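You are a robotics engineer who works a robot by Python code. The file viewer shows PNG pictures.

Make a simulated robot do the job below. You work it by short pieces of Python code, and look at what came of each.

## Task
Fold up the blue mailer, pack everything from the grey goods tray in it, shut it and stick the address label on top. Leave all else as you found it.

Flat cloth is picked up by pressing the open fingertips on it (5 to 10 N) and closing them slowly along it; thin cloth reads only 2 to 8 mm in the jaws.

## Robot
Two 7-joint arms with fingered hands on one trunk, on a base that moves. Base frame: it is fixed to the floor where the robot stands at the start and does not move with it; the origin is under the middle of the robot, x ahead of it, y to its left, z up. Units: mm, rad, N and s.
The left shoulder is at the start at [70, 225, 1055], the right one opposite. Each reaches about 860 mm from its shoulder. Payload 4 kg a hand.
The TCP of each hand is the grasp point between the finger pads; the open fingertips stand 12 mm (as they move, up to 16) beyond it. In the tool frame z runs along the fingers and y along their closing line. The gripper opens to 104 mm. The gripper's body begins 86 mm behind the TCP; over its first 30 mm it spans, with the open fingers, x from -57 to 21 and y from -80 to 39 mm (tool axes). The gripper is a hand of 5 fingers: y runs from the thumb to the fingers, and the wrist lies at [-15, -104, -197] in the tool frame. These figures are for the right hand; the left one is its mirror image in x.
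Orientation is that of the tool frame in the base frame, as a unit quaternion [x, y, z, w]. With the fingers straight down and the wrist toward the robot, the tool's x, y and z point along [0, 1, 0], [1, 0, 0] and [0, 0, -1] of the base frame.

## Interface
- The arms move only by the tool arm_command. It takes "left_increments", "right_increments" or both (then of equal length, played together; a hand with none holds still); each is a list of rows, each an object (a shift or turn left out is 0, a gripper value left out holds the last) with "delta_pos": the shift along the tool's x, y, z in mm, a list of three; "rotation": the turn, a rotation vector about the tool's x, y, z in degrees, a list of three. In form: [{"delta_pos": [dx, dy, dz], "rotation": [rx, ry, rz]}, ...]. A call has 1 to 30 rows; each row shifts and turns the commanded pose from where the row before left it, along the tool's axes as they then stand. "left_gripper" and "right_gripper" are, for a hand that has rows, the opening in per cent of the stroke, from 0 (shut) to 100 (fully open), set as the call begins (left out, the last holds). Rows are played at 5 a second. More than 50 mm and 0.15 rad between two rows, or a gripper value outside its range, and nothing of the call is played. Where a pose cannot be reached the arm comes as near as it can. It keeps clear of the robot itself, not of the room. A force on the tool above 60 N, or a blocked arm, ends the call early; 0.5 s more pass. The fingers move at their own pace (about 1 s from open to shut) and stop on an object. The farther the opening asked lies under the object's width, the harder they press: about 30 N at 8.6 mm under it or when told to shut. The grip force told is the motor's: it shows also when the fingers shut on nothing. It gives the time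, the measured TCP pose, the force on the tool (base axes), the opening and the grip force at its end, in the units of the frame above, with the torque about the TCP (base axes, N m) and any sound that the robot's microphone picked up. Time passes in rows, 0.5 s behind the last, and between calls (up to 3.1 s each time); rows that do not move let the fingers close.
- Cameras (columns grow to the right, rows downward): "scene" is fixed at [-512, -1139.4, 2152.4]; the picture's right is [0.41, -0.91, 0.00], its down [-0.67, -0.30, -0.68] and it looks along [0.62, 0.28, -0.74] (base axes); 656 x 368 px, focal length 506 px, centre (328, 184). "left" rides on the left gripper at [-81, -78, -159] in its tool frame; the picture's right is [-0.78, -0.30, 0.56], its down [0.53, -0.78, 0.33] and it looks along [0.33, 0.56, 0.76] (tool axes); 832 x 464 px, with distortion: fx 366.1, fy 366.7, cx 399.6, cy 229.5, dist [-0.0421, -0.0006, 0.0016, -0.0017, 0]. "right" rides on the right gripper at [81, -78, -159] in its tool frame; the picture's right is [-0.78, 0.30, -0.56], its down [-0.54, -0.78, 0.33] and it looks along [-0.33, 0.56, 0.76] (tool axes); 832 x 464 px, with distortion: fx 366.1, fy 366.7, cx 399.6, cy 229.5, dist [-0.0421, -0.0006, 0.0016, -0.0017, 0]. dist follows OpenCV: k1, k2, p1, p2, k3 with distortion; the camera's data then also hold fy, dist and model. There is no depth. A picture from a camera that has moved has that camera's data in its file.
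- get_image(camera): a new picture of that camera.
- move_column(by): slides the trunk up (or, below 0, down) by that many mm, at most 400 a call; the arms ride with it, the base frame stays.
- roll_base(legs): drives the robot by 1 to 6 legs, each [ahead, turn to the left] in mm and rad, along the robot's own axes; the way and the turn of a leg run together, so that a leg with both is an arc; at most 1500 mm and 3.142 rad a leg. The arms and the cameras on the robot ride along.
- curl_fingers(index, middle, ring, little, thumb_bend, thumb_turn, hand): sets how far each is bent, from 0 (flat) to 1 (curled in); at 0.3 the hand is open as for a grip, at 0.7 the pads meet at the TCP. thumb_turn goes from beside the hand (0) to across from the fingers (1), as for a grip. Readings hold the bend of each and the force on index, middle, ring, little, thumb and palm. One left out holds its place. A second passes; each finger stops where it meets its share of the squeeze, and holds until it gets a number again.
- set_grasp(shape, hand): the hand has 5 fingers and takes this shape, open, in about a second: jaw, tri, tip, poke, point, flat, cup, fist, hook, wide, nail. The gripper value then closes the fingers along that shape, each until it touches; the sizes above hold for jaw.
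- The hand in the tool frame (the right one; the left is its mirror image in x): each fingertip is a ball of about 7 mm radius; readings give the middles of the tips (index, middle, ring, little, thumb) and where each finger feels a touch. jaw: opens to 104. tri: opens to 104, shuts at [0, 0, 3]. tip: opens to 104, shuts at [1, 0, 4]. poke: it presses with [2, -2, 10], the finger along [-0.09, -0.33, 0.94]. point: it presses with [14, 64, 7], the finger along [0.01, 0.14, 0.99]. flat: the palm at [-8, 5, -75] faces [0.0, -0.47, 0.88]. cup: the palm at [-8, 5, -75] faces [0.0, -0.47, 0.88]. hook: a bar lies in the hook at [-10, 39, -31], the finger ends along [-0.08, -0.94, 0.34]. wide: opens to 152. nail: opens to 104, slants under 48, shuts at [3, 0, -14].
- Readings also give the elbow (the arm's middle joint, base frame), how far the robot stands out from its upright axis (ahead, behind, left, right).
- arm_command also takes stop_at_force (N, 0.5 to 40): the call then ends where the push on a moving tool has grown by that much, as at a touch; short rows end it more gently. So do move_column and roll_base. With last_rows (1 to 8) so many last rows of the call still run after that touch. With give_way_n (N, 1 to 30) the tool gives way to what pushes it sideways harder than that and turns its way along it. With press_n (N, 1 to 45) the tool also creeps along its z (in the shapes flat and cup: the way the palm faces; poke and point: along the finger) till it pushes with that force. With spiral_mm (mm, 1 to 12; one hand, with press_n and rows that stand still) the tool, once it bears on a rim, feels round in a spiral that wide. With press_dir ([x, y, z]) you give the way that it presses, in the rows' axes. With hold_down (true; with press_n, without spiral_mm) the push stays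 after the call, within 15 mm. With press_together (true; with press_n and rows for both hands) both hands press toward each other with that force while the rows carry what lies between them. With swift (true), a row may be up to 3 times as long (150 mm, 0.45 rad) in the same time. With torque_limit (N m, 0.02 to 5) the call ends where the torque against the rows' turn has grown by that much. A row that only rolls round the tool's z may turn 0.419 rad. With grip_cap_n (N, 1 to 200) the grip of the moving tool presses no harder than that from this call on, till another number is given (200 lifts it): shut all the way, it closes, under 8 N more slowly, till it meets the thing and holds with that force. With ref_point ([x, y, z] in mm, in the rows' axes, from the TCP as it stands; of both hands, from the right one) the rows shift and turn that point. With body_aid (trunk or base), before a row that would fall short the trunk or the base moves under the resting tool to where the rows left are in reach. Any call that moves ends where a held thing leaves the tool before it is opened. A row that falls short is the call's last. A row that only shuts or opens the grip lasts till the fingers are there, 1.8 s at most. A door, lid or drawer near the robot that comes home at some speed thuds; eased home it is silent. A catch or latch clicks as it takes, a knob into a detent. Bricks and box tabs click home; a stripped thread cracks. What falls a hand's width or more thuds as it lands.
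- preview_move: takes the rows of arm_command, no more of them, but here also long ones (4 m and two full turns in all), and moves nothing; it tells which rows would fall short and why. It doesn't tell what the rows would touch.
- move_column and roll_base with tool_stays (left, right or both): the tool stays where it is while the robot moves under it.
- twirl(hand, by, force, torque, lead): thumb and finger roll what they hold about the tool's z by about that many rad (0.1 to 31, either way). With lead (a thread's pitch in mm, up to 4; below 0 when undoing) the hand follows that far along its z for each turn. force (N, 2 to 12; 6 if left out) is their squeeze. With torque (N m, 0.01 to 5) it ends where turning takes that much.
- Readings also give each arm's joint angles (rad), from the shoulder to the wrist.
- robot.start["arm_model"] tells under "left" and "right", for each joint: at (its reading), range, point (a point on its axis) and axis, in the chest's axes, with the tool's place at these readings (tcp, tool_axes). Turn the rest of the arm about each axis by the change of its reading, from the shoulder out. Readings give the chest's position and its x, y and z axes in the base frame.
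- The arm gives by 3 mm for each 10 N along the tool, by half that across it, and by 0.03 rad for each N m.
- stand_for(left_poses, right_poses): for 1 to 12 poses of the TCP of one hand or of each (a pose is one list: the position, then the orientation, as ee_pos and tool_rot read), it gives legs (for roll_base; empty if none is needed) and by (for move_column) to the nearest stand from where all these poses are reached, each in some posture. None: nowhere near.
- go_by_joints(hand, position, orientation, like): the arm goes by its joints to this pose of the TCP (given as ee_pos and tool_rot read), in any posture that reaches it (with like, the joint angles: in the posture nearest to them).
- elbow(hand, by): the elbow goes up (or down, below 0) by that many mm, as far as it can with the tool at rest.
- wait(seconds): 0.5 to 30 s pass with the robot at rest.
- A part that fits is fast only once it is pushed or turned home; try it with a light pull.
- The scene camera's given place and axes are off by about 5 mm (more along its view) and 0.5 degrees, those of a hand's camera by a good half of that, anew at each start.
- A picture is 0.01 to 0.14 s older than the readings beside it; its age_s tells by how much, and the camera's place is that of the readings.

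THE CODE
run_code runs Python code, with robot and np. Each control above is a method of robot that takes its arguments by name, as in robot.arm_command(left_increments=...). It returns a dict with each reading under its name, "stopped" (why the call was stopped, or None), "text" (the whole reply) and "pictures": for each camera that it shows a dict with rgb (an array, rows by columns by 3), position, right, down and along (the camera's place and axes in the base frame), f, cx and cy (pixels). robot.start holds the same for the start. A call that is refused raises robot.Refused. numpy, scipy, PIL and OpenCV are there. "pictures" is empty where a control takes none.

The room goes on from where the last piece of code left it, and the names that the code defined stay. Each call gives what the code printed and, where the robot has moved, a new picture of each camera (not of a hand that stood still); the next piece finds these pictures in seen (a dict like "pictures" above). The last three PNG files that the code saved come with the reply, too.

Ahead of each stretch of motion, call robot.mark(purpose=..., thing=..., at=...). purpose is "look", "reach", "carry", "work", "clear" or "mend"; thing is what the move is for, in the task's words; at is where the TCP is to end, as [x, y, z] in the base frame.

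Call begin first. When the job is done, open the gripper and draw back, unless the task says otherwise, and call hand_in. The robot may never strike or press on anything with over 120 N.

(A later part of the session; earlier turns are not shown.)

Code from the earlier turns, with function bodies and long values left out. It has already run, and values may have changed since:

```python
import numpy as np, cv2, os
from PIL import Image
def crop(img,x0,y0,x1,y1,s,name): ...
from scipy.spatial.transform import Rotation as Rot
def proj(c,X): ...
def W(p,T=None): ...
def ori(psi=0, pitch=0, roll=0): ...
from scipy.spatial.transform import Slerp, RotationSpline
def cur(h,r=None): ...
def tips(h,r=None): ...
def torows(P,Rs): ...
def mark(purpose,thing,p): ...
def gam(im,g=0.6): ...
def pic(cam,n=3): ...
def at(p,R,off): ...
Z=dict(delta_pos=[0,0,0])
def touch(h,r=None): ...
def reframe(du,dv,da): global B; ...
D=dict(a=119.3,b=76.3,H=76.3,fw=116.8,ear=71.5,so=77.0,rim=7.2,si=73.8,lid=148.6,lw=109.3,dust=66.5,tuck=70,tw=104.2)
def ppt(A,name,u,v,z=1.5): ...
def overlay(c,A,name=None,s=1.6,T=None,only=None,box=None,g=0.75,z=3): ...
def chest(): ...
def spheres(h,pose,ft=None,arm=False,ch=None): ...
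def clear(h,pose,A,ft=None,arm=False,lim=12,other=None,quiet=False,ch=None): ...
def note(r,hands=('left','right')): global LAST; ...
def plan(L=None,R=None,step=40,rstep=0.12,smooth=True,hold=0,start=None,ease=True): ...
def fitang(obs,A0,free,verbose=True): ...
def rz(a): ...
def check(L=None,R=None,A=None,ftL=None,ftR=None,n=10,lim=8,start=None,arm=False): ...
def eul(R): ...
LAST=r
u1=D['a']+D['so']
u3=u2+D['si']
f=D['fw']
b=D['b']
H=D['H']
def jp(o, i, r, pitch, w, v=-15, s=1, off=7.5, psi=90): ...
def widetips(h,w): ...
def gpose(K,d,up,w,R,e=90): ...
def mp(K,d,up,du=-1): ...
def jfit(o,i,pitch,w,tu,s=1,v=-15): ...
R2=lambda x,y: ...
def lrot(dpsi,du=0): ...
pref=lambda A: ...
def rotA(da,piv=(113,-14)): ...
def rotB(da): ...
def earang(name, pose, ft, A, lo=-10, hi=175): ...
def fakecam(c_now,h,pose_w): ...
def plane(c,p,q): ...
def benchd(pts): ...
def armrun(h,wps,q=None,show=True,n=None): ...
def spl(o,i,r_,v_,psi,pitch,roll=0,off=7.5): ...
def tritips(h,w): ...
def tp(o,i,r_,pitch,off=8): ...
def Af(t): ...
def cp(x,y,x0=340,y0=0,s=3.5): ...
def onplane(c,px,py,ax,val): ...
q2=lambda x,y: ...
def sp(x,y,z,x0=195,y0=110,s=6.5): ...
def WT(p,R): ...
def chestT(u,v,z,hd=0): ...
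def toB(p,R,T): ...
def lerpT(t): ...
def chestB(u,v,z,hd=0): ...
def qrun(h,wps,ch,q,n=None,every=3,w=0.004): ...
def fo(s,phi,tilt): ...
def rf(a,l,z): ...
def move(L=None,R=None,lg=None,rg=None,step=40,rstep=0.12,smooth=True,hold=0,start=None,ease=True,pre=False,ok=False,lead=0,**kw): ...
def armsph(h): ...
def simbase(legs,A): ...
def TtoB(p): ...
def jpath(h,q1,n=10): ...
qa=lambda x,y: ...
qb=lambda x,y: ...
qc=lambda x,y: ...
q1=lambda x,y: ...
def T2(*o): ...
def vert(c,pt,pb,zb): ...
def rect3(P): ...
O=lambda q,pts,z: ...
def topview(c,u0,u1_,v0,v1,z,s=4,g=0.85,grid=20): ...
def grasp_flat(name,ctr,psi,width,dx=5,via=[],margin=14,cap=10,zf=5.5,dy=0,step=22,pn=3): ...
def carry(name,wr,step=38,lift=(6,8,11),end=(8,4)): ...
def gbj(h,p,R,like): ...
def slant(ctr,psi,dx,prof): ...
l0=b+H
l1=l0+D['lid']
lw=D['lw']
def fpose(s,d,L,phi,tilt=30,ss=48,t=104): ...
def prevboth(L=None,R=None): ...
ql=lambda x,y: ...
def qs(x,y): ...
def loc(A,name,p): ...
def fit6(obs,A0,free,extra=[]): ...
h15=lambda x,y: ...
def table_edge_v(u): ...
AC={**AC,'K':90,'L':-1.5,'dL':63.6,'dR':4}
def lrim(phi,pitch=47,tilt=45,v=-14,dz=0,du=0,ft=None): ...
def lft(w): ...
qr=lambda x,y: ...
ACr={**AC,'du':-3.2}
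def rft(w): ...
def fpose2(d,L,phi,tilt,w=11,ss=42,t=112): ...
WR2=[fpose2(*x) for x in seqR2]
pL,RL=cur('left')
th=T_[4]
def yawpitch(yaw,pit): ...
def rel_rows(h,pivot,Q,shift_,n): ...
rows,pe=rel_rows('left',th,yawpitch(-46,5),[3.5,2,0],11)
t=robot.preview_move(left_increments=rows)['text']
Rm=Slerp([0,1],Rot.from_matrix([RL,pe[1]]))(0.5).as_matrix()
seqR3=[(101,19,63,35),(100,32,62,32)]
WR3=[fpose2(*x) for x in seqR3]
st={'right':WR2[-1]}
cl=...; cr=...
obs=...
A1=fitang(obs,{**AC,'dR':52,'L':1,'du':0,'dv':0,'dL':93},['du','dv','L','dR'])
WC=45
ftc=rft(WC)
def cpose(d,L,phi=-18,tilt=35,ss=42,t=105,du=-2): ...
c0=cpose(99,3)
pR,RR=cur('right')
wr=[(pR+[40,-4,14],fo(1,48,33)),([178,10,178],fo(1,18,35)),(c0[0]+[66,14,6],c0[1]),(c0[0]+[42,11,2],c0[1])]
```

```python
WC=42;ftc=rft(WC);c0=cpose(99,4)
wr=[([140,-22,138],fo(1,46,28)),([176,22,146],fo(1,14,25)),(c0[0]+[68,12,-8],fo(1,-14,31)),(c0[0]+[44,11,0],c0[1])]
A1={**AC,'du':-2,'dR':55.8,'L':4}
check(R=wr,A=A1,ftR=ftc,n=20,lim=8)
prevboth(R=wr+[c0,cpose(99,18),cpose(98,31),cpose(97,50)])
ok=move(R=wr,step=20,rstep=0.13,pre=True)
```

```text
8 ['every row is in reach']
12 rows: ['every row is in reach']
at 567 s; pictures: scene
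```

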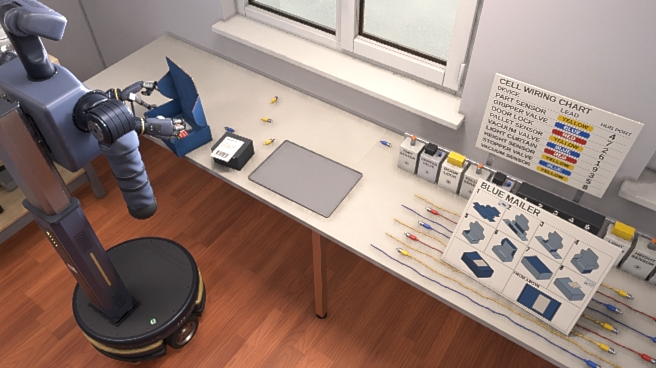

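```python
mark('mend','lid and right dust flap of the blue mailer',c0[0])
a=plan(R=wr,step=20,rstep=0.13)['right_increments']+plan(R=[cpose(78,4),c0],step=8,start={'right':wr[-1]},ease=False)['right_increments']
r=note(robot.arm_command(right_increments=a,right_gripper=40));touch('right');touch('left');print(tips('right').round(1),LAST['right_joint angles'])
A1={**AC,'dR':99,'L':4,'dL':94}
cl=pic('left');cr=pic('right');overlay(cl,A1,'l.png',s=1.4,only=['L','T','dL','dR']);overlay(cr,{**A1,'du':-2},'r.png',s=1.4,only=['L','T','dL','dR','rR'])
```

```text
t 571.2 stopped: None
   left box [-123.4   -7.6  105.2] F [-2.6  0.4 15.3] w 62.1 ff [0.7, 0.1, 0.1, 0.0, 15.4, 0.0]
   right box [102.5  52.5 183.5] F [ 1.9  1.3 -0.1] w 41.7 ff [0.5, 0.0, 0.0, 0.0, 1.7, 0.0]
   > stops so far: 1, the hardest at 63 N
I at [ 86.   70.2 189.9] off [ 0.4 -5.6 -0.5]
T at [103.5  25.4 179.1] off [-5.8  0.8  1.3]
I at [-107.5   22.1  130.3] off [ 6.7  4.5 -1.4]
T at [-119.1  -30.1   79.1] off [ 2.2 -1.6 -6.3]
[[ 85.6  75.8 190.4]
 [ 95.4  79.8 176. ]
 [161.7  63.1 195.6]
 [172.8  67.  191. ]
 [109.3  24.5 177.8]] [1.091, 1.114, -1.602, 2.103, 0.319, -0.25, 1.995]
at 571 s; pictures: scene, right, l.png, r.png
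```

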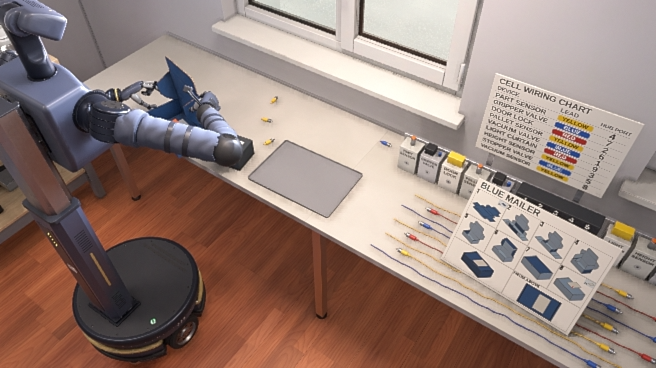

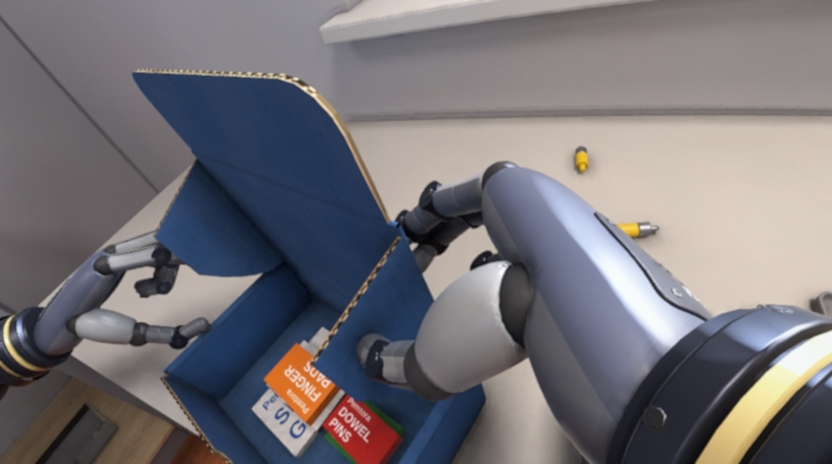

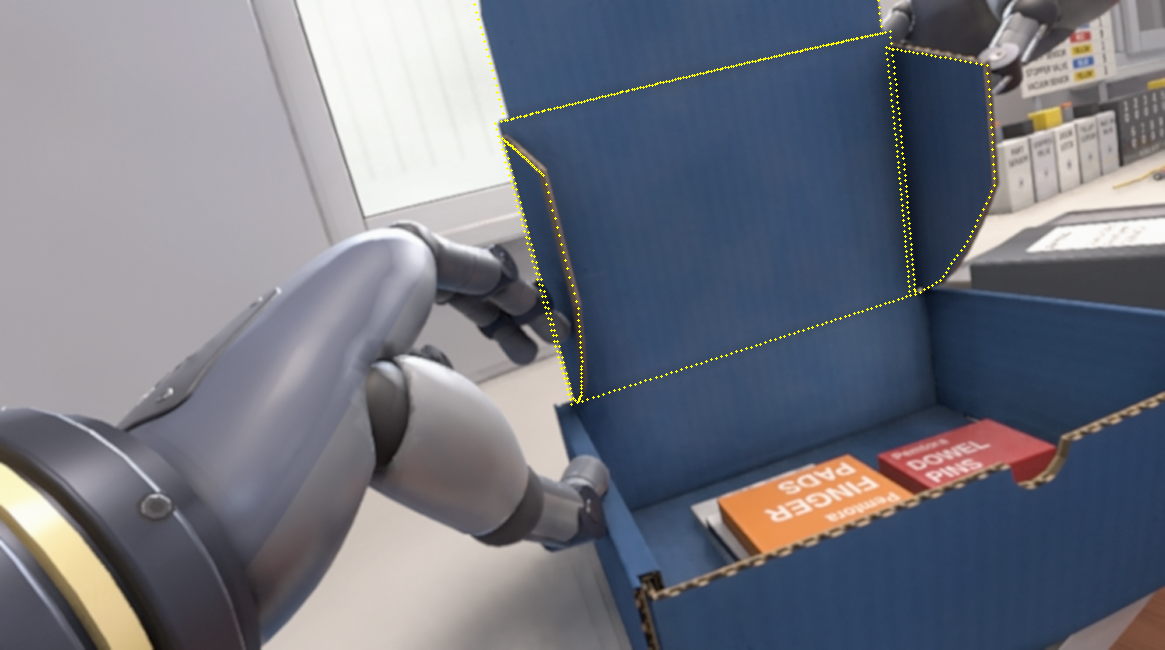

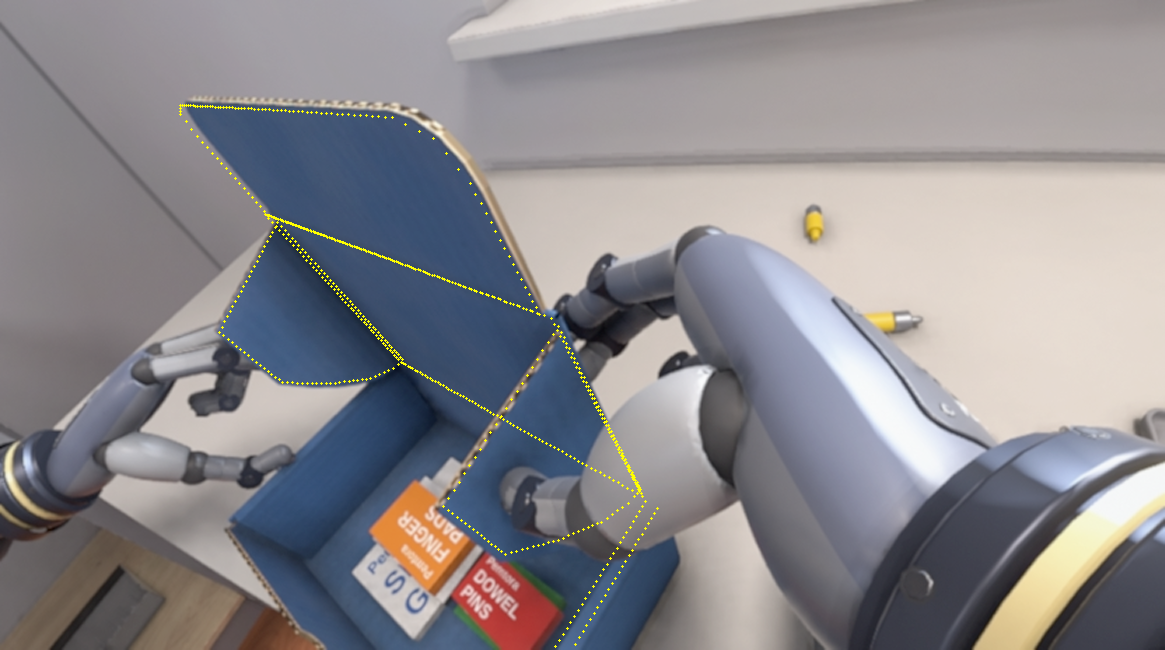

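```python
WR3=[cpose(99,13),cpose(99,23),cpose(98,32)];st={'right':c0}
if move(R=WR3,step=6,pre=True,start=st):
    mark('work','lid of the blue mailer',WR3[-1][0])
    r=move(R=WR3,step=6,ok=True,start=st,stop_at_force=9);touch('right');touch('left');print(LAST['right_joint angles'])
    A1={**AC,'dR':98,'L':32,'dL':97}
    cl=pic('left');cr=pic('right');overlay(cl,A1,'l.png',s=1.4,only=['L','T','dL','dR']);crop(gam(cl['rgb'],0.6),300,80,800,440,2.4,'r.png')
```

```text
9 rows: ['every row is in reach']
t 573.9 stopped: None
   left box [-123.3   -5.8  105.5] F [-3.1 -0.3 14.8] w 61.2 ff [2.1, 0.1, 0.0, 0.1, 15.6, 0.0]
   right box [104.8   7.8 162.1] F [0.3 2.  3.8] w 41.3 ff [2.1, 0.7, 0.1, 0.0, 1.5, 0.0]
   > stops so far: 1, the hardest at 63 N
I at [ 87.5  23.5 178. ] off [ 0.3 -4.4 -3.3]
M at [ 98.9  28.5 165.3] off [ 0.5 -6.4 -2.4]
T at [104.1 -11.1 147.9] off [-7.3  0.9 -0.3]
I at [-107.5   23.4  129.7] off [ 6.8  3.9 -2.2]
T at [-118.5  -28.3   79.1] off [ 2.9 -0.1 -7.2]
[0.36, 1.068, -1.079, 2.231, -0.684, -0.375, 2.19]
at 574 s; pictures: scene, right, l.png, r.png
```

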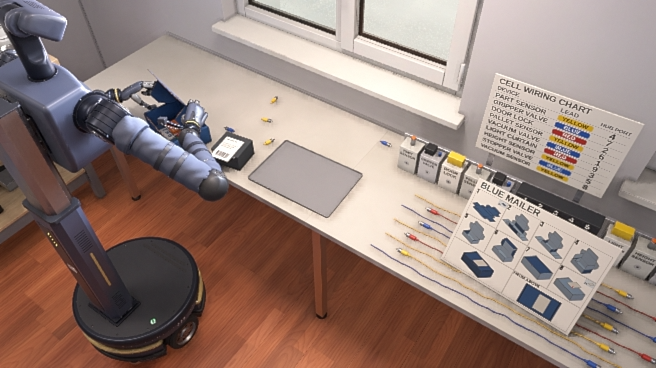

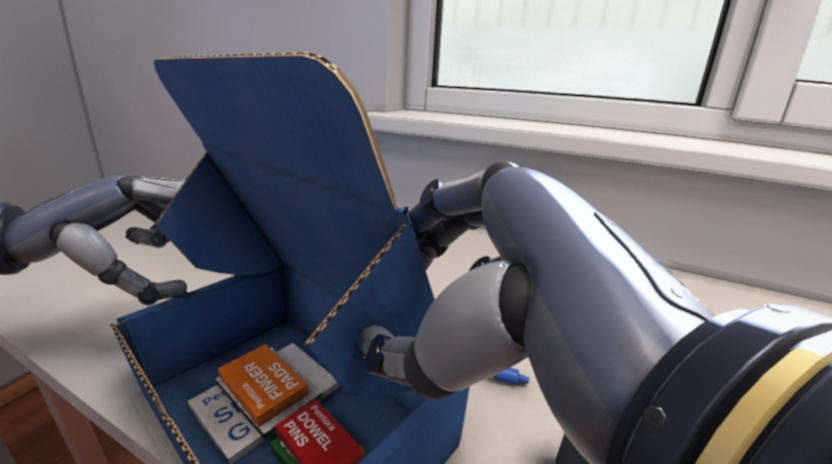

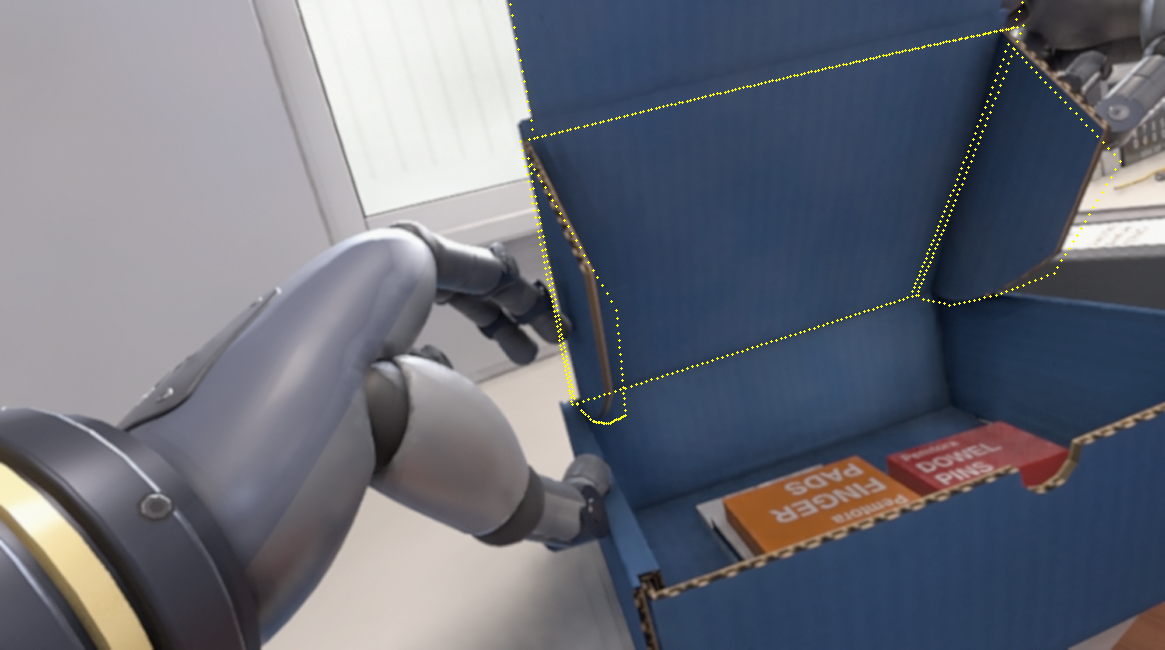

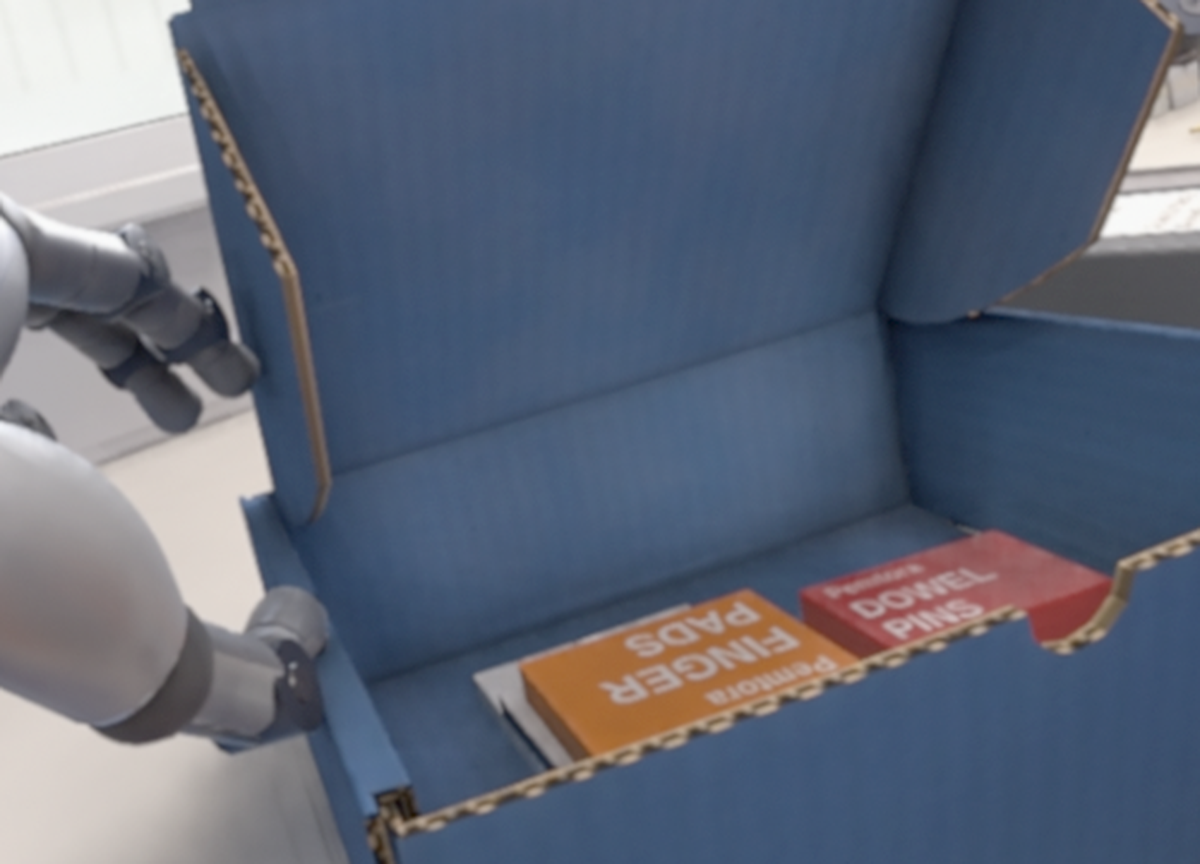

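```python
ql=lambda x,y:cp(x,y,300,80,2.4)
obs=[(cl,('L',-lw,l1,0),ql(170,20)),(cl,('dL',-lw-66.5,l1-30.5,1.5),ql(289,270)),(cl,('dL',-lw-66.5,l0+66,1.5),ql(323,483)),(cl,('oL',-u1,76.8,0),ql(242,497)),(cl,('dR',lw+66.5,l1-30.5,1.5),ql(1177,28)),(cl,('dR',lw+66.5,l0+66,1.5),ql(1097,238)),(cl,('iR',u3,72,0),ql(912,503)),(cl,('F',-f,-b-H,1.5),ql(395,830)),(cl,('F',10.5,-b-H,1.5),ql(1121,565)),(cl,('L',lw,l0,3),ql(880,310)),
(cr,('L',lw,l1,0),(409,208)),(cr,('dR',lw+66.5,l1-30.5,1.5),(309,342)),(cr,('dL',-lw-66.5,l1-30.5,1.5),(155,224)),(cr,('F',-f,-b-H,1.5),(113,324)),(cr,('iL',-u3,72,0),(287,322))]
A1=fitang(obs,{**A1,'L':28,'du':0,'dv':0,'da':0},['du','dv','da','L','dL','dR','K','F'])
overlay(cl,A1,'l.png',s=1.4);overlay(cr,A1,'r.png',s=1.4)
for h,n,i in(('left','dL',0),('right','dR',4),('right','L',0)):
    x=loc(A1,n,tips(h)[i]);print(h,n,'s',abs(x[0])-lw,'t',x[1]-l0,'n',x[2])
```

```text
{'du': 2.2, 'dv': -4.8, 'da': -1.6, 'L': 24.3, 'dL': 93.3, 'dR': 103.8, 'K': 91.0, 'F': 88.3} res [-1.5 -1.4 -0.4  1.   0.6 -0.3 -1.2  2.3  0.4 -2.1 -1.7 -0.3  0.2  1.1
  1.   1.1 -0.1  0.5  1.2  0.9  0.6  2.4  0.3  0.9  0.7 -0.4  2.2 -0.6
  0.5 -2.3]
left dL s 25.000000000000014 t 72.30000000000001 n -8.0
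right dR s 40.10000000000001 t 97.70000000000002 n -8.6
right L s -25.200000000000003 t 110.9 n -7.1
at 574 s; pictures: l.png, r.png
```

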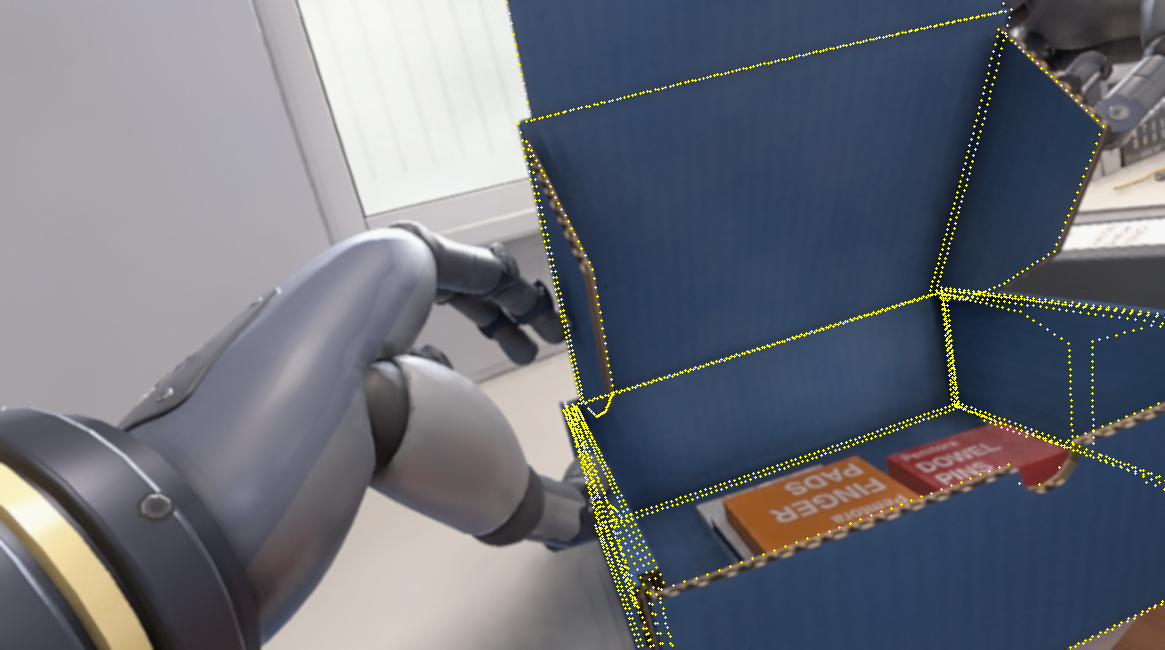

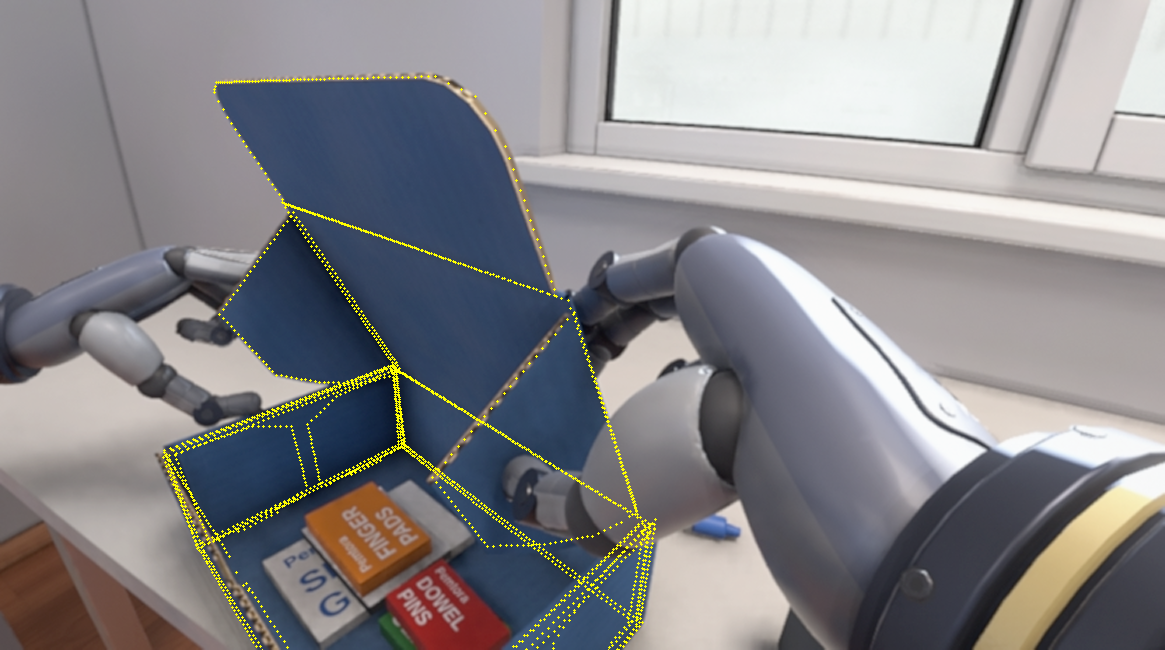

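```python
reframe(A1['du'],A1['dv'],A1['da']);AC={**AC,'K':91,'F':88,'L':24.3,'dL':93,'dR':103}
hz=ppt(AC,'L',0,l0,1.2);print(hz)
rows,pe=rel_rows('right',hz,Rot.from_euler('x',15,degrees=True),[1,0,0],6)
t=robot.preview_move(right_increments=rows)['text'];print(t.split('\n')[0])
if 'every row is in reach' in t:
    mark('work','lid of the blue mailer',pe[0])
    r=note(robot.arm_command(right_increments=rows,stop_at_force=9));touch('right');touch('left');print(LAST['right_joint angles'])
    A1={**AC,'L':39}
    cl=pic('left');cr=pic('right');overlay(cl,A1,'l.png',s=1.4);overlay(cr,A1,'r.png',s=1.4)
```

```text
frame [651.6  56.2 780. ] -25.97
[ 0.         74.96838139 77.48837914]
every row is in reach
t 575.6 stopped: None
   left box [-125.9   -4.6  105.4] F [-3.   0.1 15.4] w 60.7 ff [4.0, 0.1, 0.1, 0.0, 14.9, 0.0]
   right box [101.9  -4.1 146.3] F [2.  1.5 3.2] w 41.6 ff [3.4, 1.3, 0.0, 0.1, 1.8, 0.0]
   > stops so far: 1, the hardest at 63 N
I at [ 84.3   6.2 165.8] off [ 0.5 -3.7 -4.1]
M at [ 95.3  15.3 155.2] off [-0.6 -4.2 -3.5]
T at [102.  -19.2 126.4] off [-6.8  1.  -0.8]
I at [-109.3   25.9  130.3] off [ 7.9  5.8 -1.9]
T at [-119.4  -27.6   79.7] off [ 4.  -1.2 -8. ]
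[0.044, 0.955, -0.88, 2.185, -1.293, -0.346, 2.361]
at 576 s; pictures: scene, right, l.png, r.png
```

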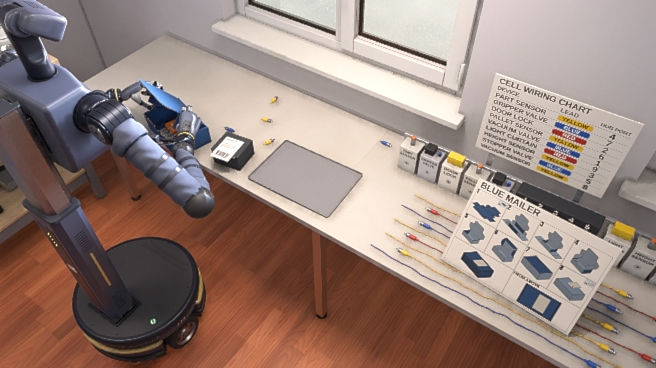

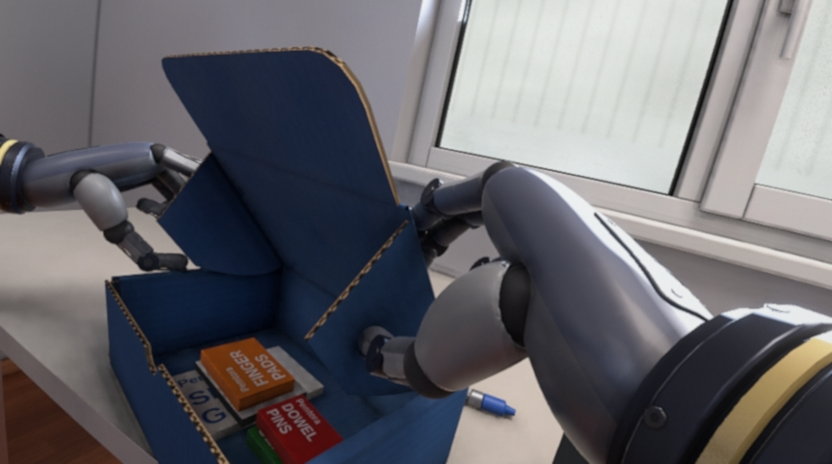

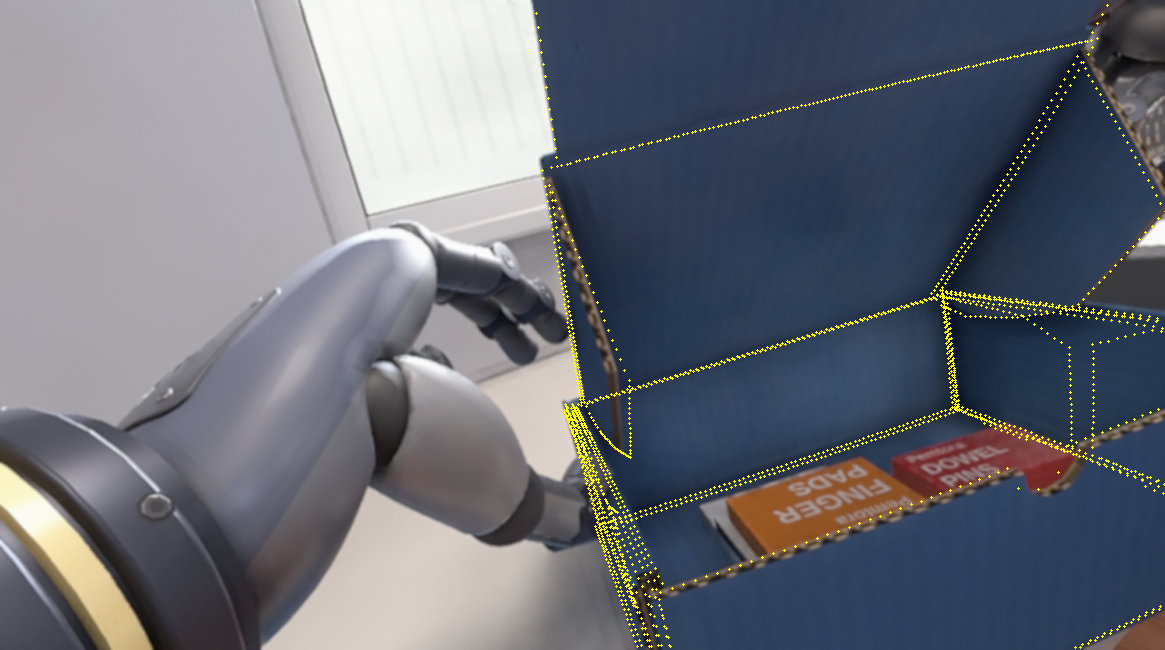

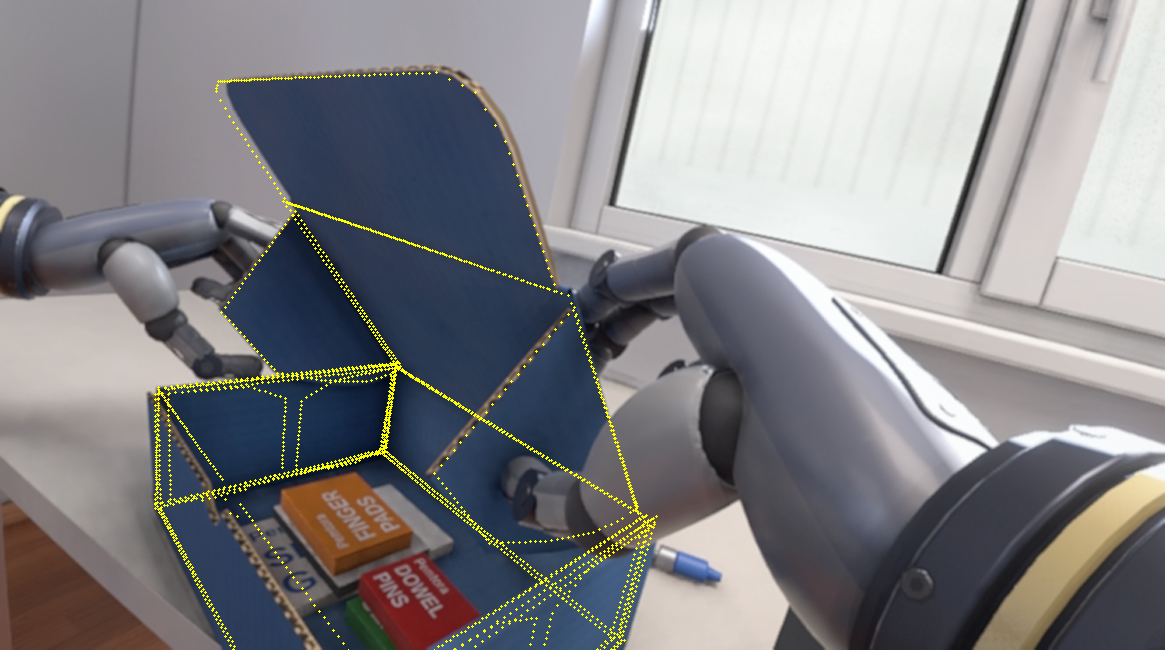

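```python
pR,RR=cur('right');ftc=rft(52);Rh=ori(80,40)
sl=Slerp([0,1],Rot.from_matrix([RR,Rh]))
def lpose(L,u,k,t=111,off=6,ft=None): return at(ppt({**AC,'L':L},'L',u,l0+t,-off),sl(k).as_matrix(),(ftc if ft is None else ft)[0])
print(loc({**AC,'L':37.5},'L',tips('right')[0]),eul(RR),table_edge_v(0),table_edge_v(90),table_edge_v(117))
seqL=[(41,85,0.12),(48,87,0.4),(58,89,0.72),(70,91,0.95),(80,92,1),(86,92,1)]
WR4=[lpose(*x) for x in seqL]
for x,ps in zip(seqL,WR4):
    print(x,(ps[0]+ftc@ps[1].T)[[0,1,4]].round().tolist(),end=' ');clear('right',ps,{**AC,'dR':91,'dL':91,'L':x[0]},ftc,lim=9)
rimR=at(np.array([117.5,-8,86]),Rh,ftc[0]);clear('right',rimR,{**AC,'dR':90,'L':60,'T':100},ftc,lim=9)
prevboth(R=WR4+[rimR])
_=qrun('right',[cur('right')]+WR4+[rimR],chest(),LAST['right_joint angles'],every=4,w=0.002)
```

```text
[ 83.8 265.4  -5.4] [54. 50. 25.] -78.77521116343722 -53.646759654110184 -46.108224201312055
(41, 85, 0.12) [[85.0, 6.0, 165.0], [93.0, 19.0, 159.0], [116.0, -26.0, 116.0]] right [105.  -8. 141.] Ttip/dR:-2 Itip/L:-1 I/L:5 Mtip/L:5 T/dR:6
(48, 87, 0.4) [[87.0, -4.0, 156.0], [94.0, 11.0, 152.0], [126.0, -27.0, 107.0]] right [111. -13. 133.] Itip/L:-1 I/L:6 Mtip/L:6 Ttip/dR:9
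(58, 89, 0.72) [[89.0, -16.0, 141.0], [94.0, -0.0, 139.0], [136.0, -28.0, 95.0]] right [116. -19. 120.] Itip/L:-1 Mtip/L:6 I/L:6
(70, 91, 0.95) [[91.0, -28.0, 120.0], [94.0, -11.0, 121.0], [142.0, -30.0, 78.0]] right [119. -26. 102.] Itip/L:-1 Mtip/L:5 I/L:7
(80, 92, 1) [[92.0, -34.0, 102.0], [95.0, -17.0, 102.0], [144.0, -34.0, 60.0]] right [121. -30.  84.] Itip/L:-1 Mtip/L:2 I/L:7
(86, 92, 1) [[92.0, -36.0, 90.0], [95.0, -19.0, 91.0], [144.0, -36.0, 49.0]] right [121. -32.  72.] Itip/L:-1 Mtip/L:0 I/L:8 Mtip/dR:8
right [146.  -5.  68.] Itip/oR:-1 Itip/rR:-0 Mtip/oR:-0 Itip/dR:-0 Mtip/rR:0 Itip/iR:1 I/dR:1 M/dR:2 Mtip/dR:3
7 ['every row is in reach']
  [102.  -4. 146.] [-0.14  0.83 -0.63  2.19 -1.12 -0.18  2.1 ] 0 0 elb [ 575. -241.  218.] wr [ 298. -105.  182.]
  [106.  -9. 140.] [-0.21  0.78 -0.51  2.17  0.13 -0.03  0.76] 0 0 elb [ 570. -259.  210.] wr [307. -97. 181.]
  [109. -11. 136.] [-0.12  0.88 -0.6   2.16  0.69  0.02  0.2 ] 0 0 elb [ 584. -233.  230.] wr [314. -86. 183.]
  [112. -14. 131.] [ 0.02  0.99 -0.76  2.14  0.84  0.07  0.06] 0 0 elb [ 596. -200.  256.] wr [320. -76. 185.]
  [114. -17. 125.] [ 0.14  1.05 -0.89  2.12  0.61  0.1   0.27] 0 0 elb [ 600. -177.  274.] wr [323. -66. 187.]
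  [117. -20. 116.] [ 0.22  1.07 -0.96  2.1   0.11  0.12  0.72] 0 0 elb [ 601. -167.  283.] wr [326. -58. 188.]
  [119. -25. 103.] [ 0.29  1.08 -1.04  2.07 -0.18  0.15  0.95] 0 0 elb [ 599. -157.  288.] wr [326. -51. 183.]
  [122. -31.  71.] [ 0.23  1.04 -1.02  2.   -0.27  0.21  0.96] 0 0 elb [ 593. -164.  273.] wr [329. -52. 155.]
  [146.  -5.  68.] [ 0.24  1.07 -0.98  1.92 -0.26  0.31  0.99] 0 0 elb [ 599. -163.  283.] wr [352. -26. 152.]
at 576 s; pictures: scene
```

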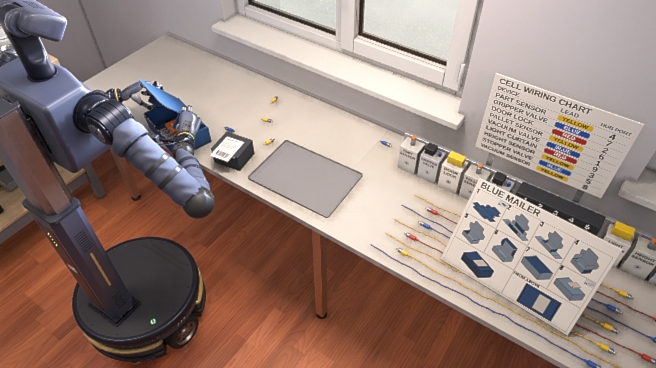

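```python
import inspect
print(D); print(AC)
print(len(WR4))
for w in WR4: print(np.round(w[0],1), np.round(eul(w[1]),1))
print(rimR)
```

```text
{'a': 119.3, 'b': 76.3, 'H': 76.3, 'fw': 116.8, 'ear': 71.5, 'so': 77.0, 'rim': 7.2, 'si': 73.8, 'lid': 148.6, 'lw': 109.3, 'dust': 66.5, 'tuck': 70, 'tw': 104.2}
{'K': 91, 'L': 24.3, 'F': 88, 'eKR': 90, 'eFR': 90, 'eFL': 90, 'eKL': 90, 'oR': 90, 'iR': 180, 'oL': 90, 'iL': 180, 'dL': 93, 'dR': 103}
6
[104.9  -7.8 141.1] [57. 49. 22.]
[110.6 -12.8 133. ] [64. 47. 15.]
[115.8 -19.  120.2] [72. 44.  7.]
[119.3 -25.5 101.9] [79. 41.  1.]
[120.5 -30.4  83.9] [80. 40.  0.]
[120.5 -32.4  72.5] [80. 40.  0.]
(array([146.02706486,  -4.90667832,  67.96841849]), array([[-0.17364818, -0.75440651, -0.63302222],
       [-0.98480775,  0.13302222,  0.1116189 ],
       [ 0.        ,  0.64278761, -0.76604444]]))
at 576 s; pictures: none, as the robot has not moved
```

```python
AC['L']=37.5
cs=pic('scene');cl=pic('left');cr=pic('right')
overlay(cl,AC,'l.png',s=1.5,only=['L','T','dL','dR','F','rL','rR'])
overlay(cr,AC,'r.png',s=1.5,only=['L','T','dL','dR','F','rL','rR'])
pp=proj(cs,W(np.array([[0,0,80.]])))[0];print(pp)
x0,y0=int(pp[0]-110),int(pp[1]-90)
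Image.fromarray(cv2.resize(gam(cs['rgb'],0.75)[y0:y0+190,x0:x0+240],None,fx=5,fy=5,interpolation=cv2.INTER_CUBIC)).save('s.png')
for h in('left','right'):
    print(h,cur(h)[0].round(1),np.round(eul(cur(h)[1]),1),tips(h).round(1));touch(h)
print(LAST['text'])
```

```text
[171.1100387  117.71076977]
left [-125.9   -4.6  105.4] [-21.  50. -22.] [[-117.2   20.1  132.1]
 [-133.3   26.6  125.3]
 [-174.6  -35.1  123.5]
 [-187.8  -37.2  123.7]
 [-123.4  -26.4   87.6]]
I at [-109.3   25.9  130.3] off [ 7.9  5.8 -1.9]
T at [-119.4  -27.6   79.7] off [ 4.  -1.2 -8. ]
right [101.9  -4.1 146.3] [54. 50. 25.] [[ 83.8   9.9 169.9]
 [ 96.   19.5 158.7]
 [165.9  -3.6 167.6]
 [176.5   3.1 166.2]
 [108.8 -20.2 127.2]]
I at [ 84.3   6.2 165.8] off [ 0.5 -3.7 -4.1]
M at [ 95.3  15.3 155.2] off [-0.6 -4.2 -3.5]
T at [102.  -19.2 126.4] off [-6.8  1.  -0.8]
time: 575.6
left_ee_pos: [702.6, 171.4, 885.4]
left_tool_rot: [0.8, 0.398, -0.007, 0.449]
left_ft_force: [1.4, 2.6, 15.4]
left_still pressing with: 16
left_wrist_torque: [-0.01, 0.41, 0.11]
left_width: 60.7
left_finger_force: 0.1
left_shape: tri
left_bend: [0.48, 0.48, 0.95, 0.96, 0.39, 0.99]
left_finger forces: [4.0, 0.1, 0.1, 0.0, 14.9, 0.0]
left_fingertips: [[-9.0, 36.1, 3.9], [9.6, 36.3, 4.1], [25.2, -7.0, -54.3], [35.8, -7.9, -62.3], [-3.0, -28.0, -1.8]]
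left_touch: [[-13.2, 38.6, 12.6], -, -, -, [-3.9, -34.6, 4.2]]
left_joint angles: [0.705, 1.098, -1.58, 1.897, -1.656, -0.606, 3.005]
left_elbow: [467.4, 584.7, 1101.4]
right_ee_pos: [603.3, -33.6, 926.3]
right_tool_rot: [0.533, 0.711, 0.456, 0.043]
right_ft_force: [0.5, -2.5, 3.2]
right_wrist_torque: [0.02, -0.01, 0.0]
right_width: 41.6
right_finger_force: 3.5
right_shape: tri
right_bend: [0.51, 0.56, 1.0, 1.0, 0.55, 1.0]
right_finger forces: [3.4, 1.3, 0.0, 0.1, 1.8, 0.0]
right_fingertips: [[9.3, 31.3, 3.7], [-8.9, 25.7, 2.8], [-25.2, -5.9, -62.3], [-36.4, -6.1, -68.2], [0.0, -25.8, 2.0]]
right_touch: [[10.0, 25.9, 4.8], [-7.0, 20.8, 4.4], -, -, [2.5, -23.5, 8.0]]
right_joint angles: [0.044, 0.955, -0.88, 2.185, -1.293, -0.346, 2.361]
right_elbow: [217.1, -385.0, 1025.3]
right joints allow a turn about the tool's z of: [2.618, 0.0]
trunk travel left (down, up): [-724.0, 216.0]
robot x, y, heading: [207.7, 109.3, -0.162]
stands out: [526.0, 270.0, 577.0, 562.0]
chest position: [204.3, 108.5, 1228.6]
chest axes: [[0.9865, -0.1638, 0.0013], [0.1638, 0.9865, 0.0004], [-0.0013, -0.0001, 1.0]]
stops so far: 1, the hardest at 63 N
at 576 s; pictures: l.png, r.png, s.png
```

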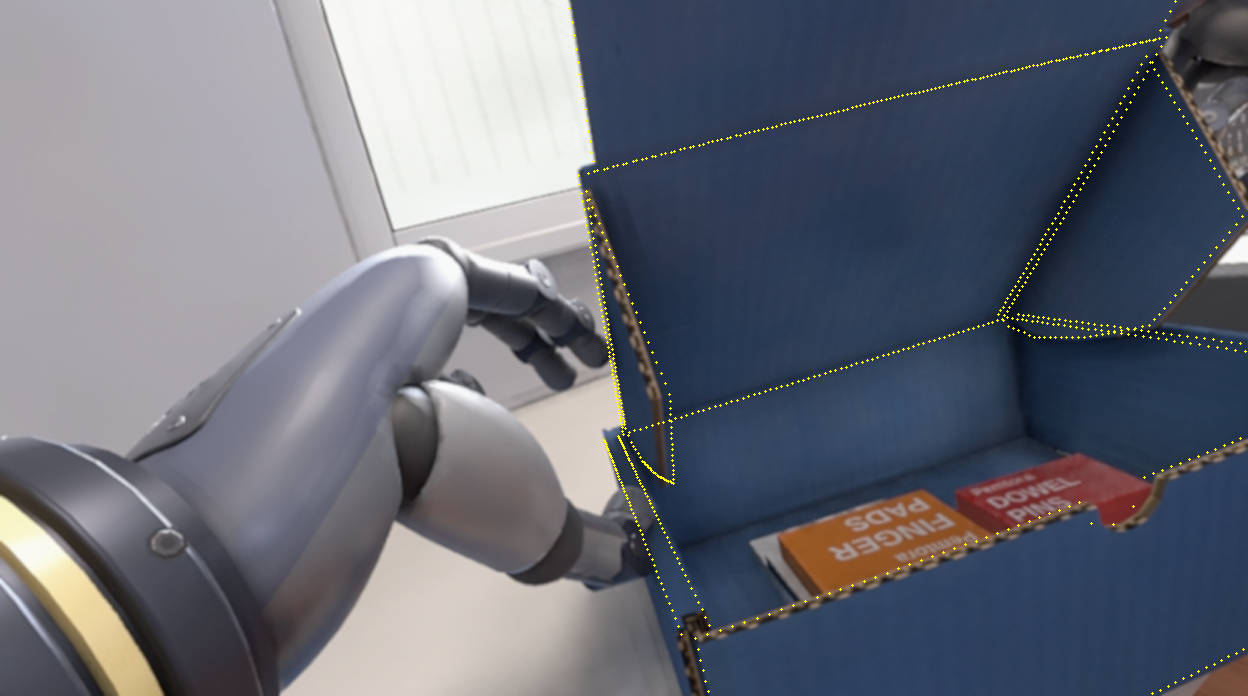

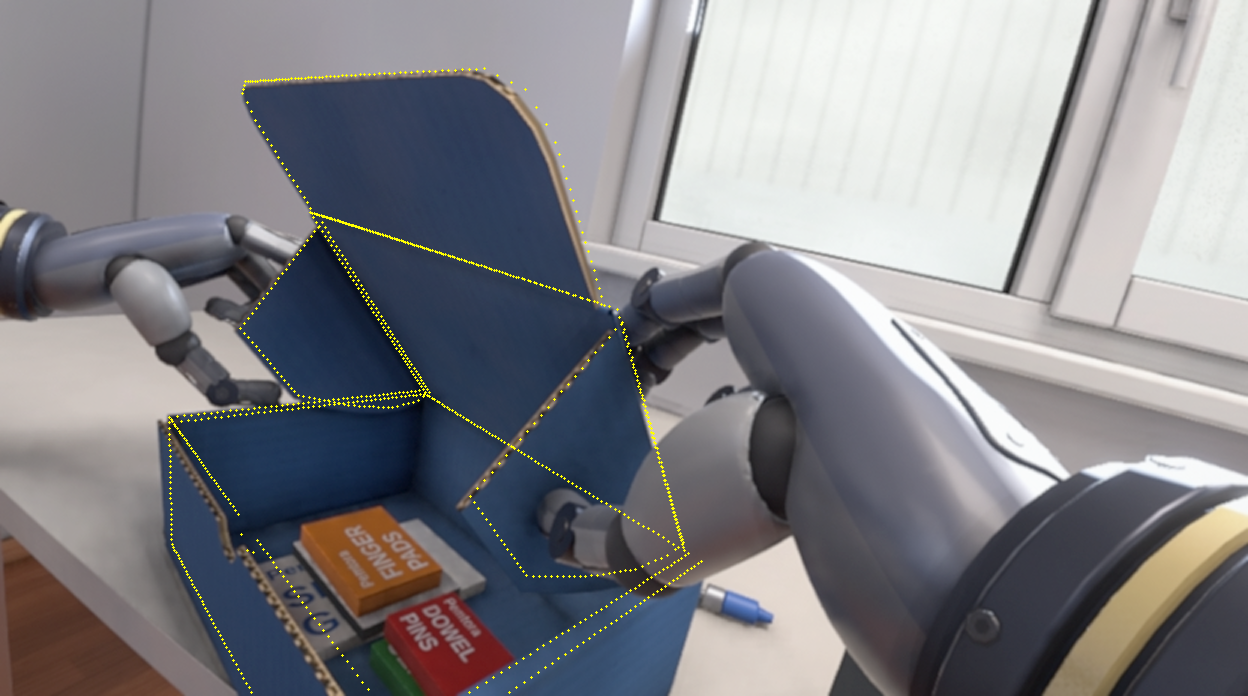

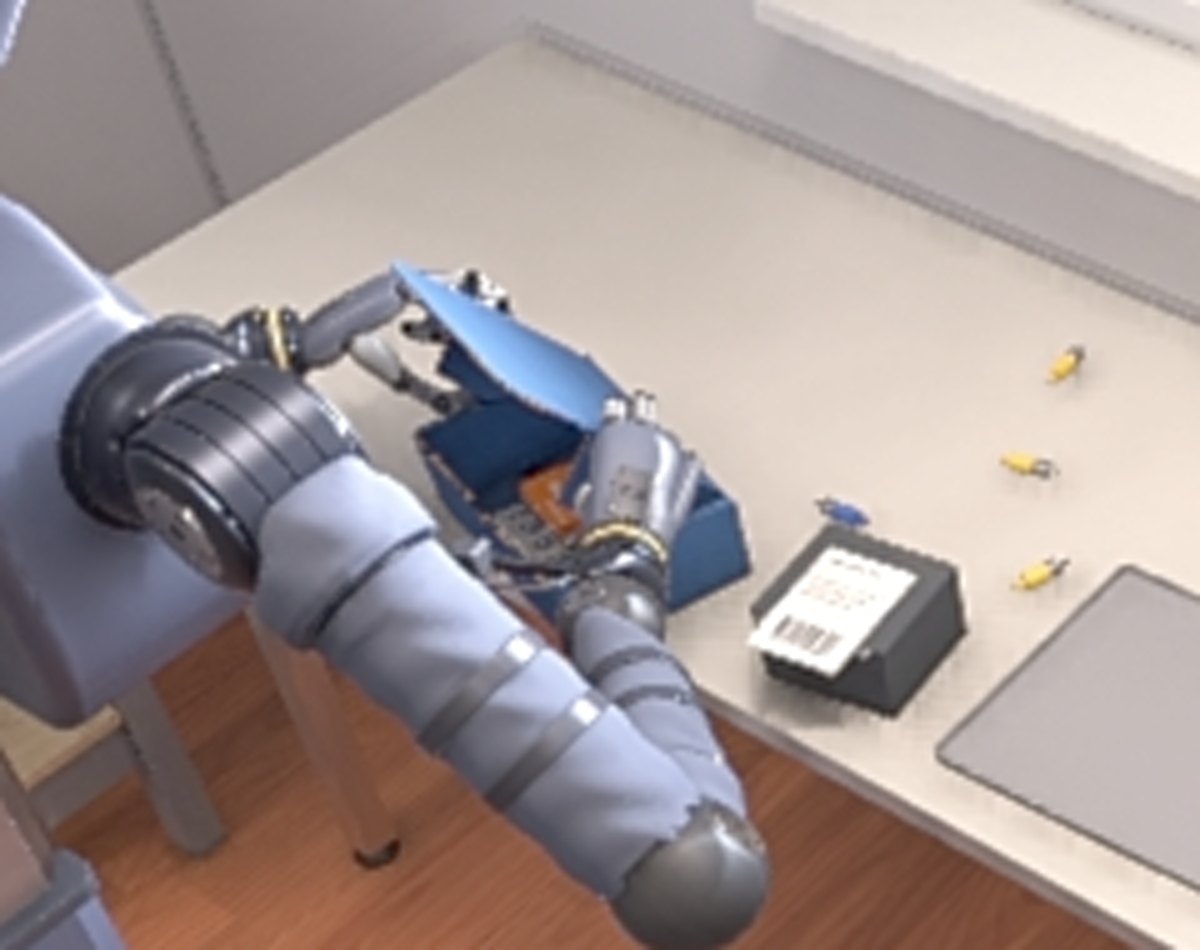

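```python
piv=tips('left')[4]
rows,pe=rel_rows('left',piv,Rot.from_euler('z',12,degrees=True),(0,0,0),4)
print(pe[0].round(1),np.round(eul(pe[1]),1), (np.array(LAST['left_fingertips'])@pe[1].T+pe[0]).round(1))
t=robot.preview_move(left_increments=rows)['text'];print(t[:400])
```

```text
[-130.4   -5.6  105.4] [ -9.  50. -22.] [[-127.    20.3  132.1]
 [-144.1   23.4  125.3]
 [-171.7  -45.6  123.5]
 [-184.1  -50.4  123.7]
 [-123.4  -26.4   87.6]]
every row is in reach
left fingertips at the last pose, as now bent (base frame): [[723.0, 160.0, 903.0], [733.0, 174.0, 897.0], [683.0, 230.0, 896.0], [685.0, 243.0, 895.0], [680.0, 178.0, 858.0]]
at 576 s; pictures: scene
```

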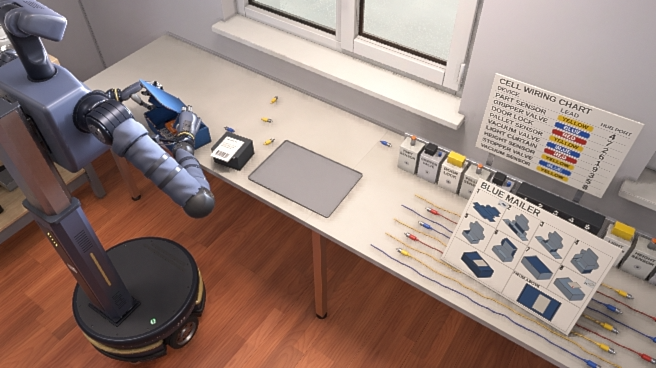

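```python
mark('work','blue mailer',pe[0])
dv=[float(v) for v in cur('left')[1].T@np.array([0,0,-1.])]
r=note(robot.arm_command(left_increments=rows,press_n=15,press_dir=dv,hold_down=True))
touch('left');touch('right');print(tips('left').round(1))
```

```text
t 576.9 stopped: None
   left box [-129.3   -6.1  106.4] F [-2.1 -0.1 17. ] w 61.8 ff [0.0, 0.0, 0.0, 0.0, 16.6, 0.0]
   right box [101.2  -6.4 144.3] F [1.5 0.2 2.5] w 41.0 ff [2.3, 0.9, 0.1, 0.0, 1.5, 0.1]
   > stops so far: 1, the hardest at 63 N
T at [-119.   -27.3   79.7] off [ 4.6 -1.1 -5.9]
I at [ 83.7   3.8 162.9] off [ 0.4 -3.1 -3. ]
M at [ 94.3  12.5 152.1] off [-0.9 -4.7 -4.6]
T at [100.5 -20.5 126.4] off [-6.6  1.  -0.5]
[[-125.9   20.3  133.9]
 [-142.7   23.   126.4]
 [-170.7  -45.8  124.8]
 [-183.2  -50.5  125.1]
 [-123.6  -26.2   85.6]]
at 577 s; pictures: scene, left
```

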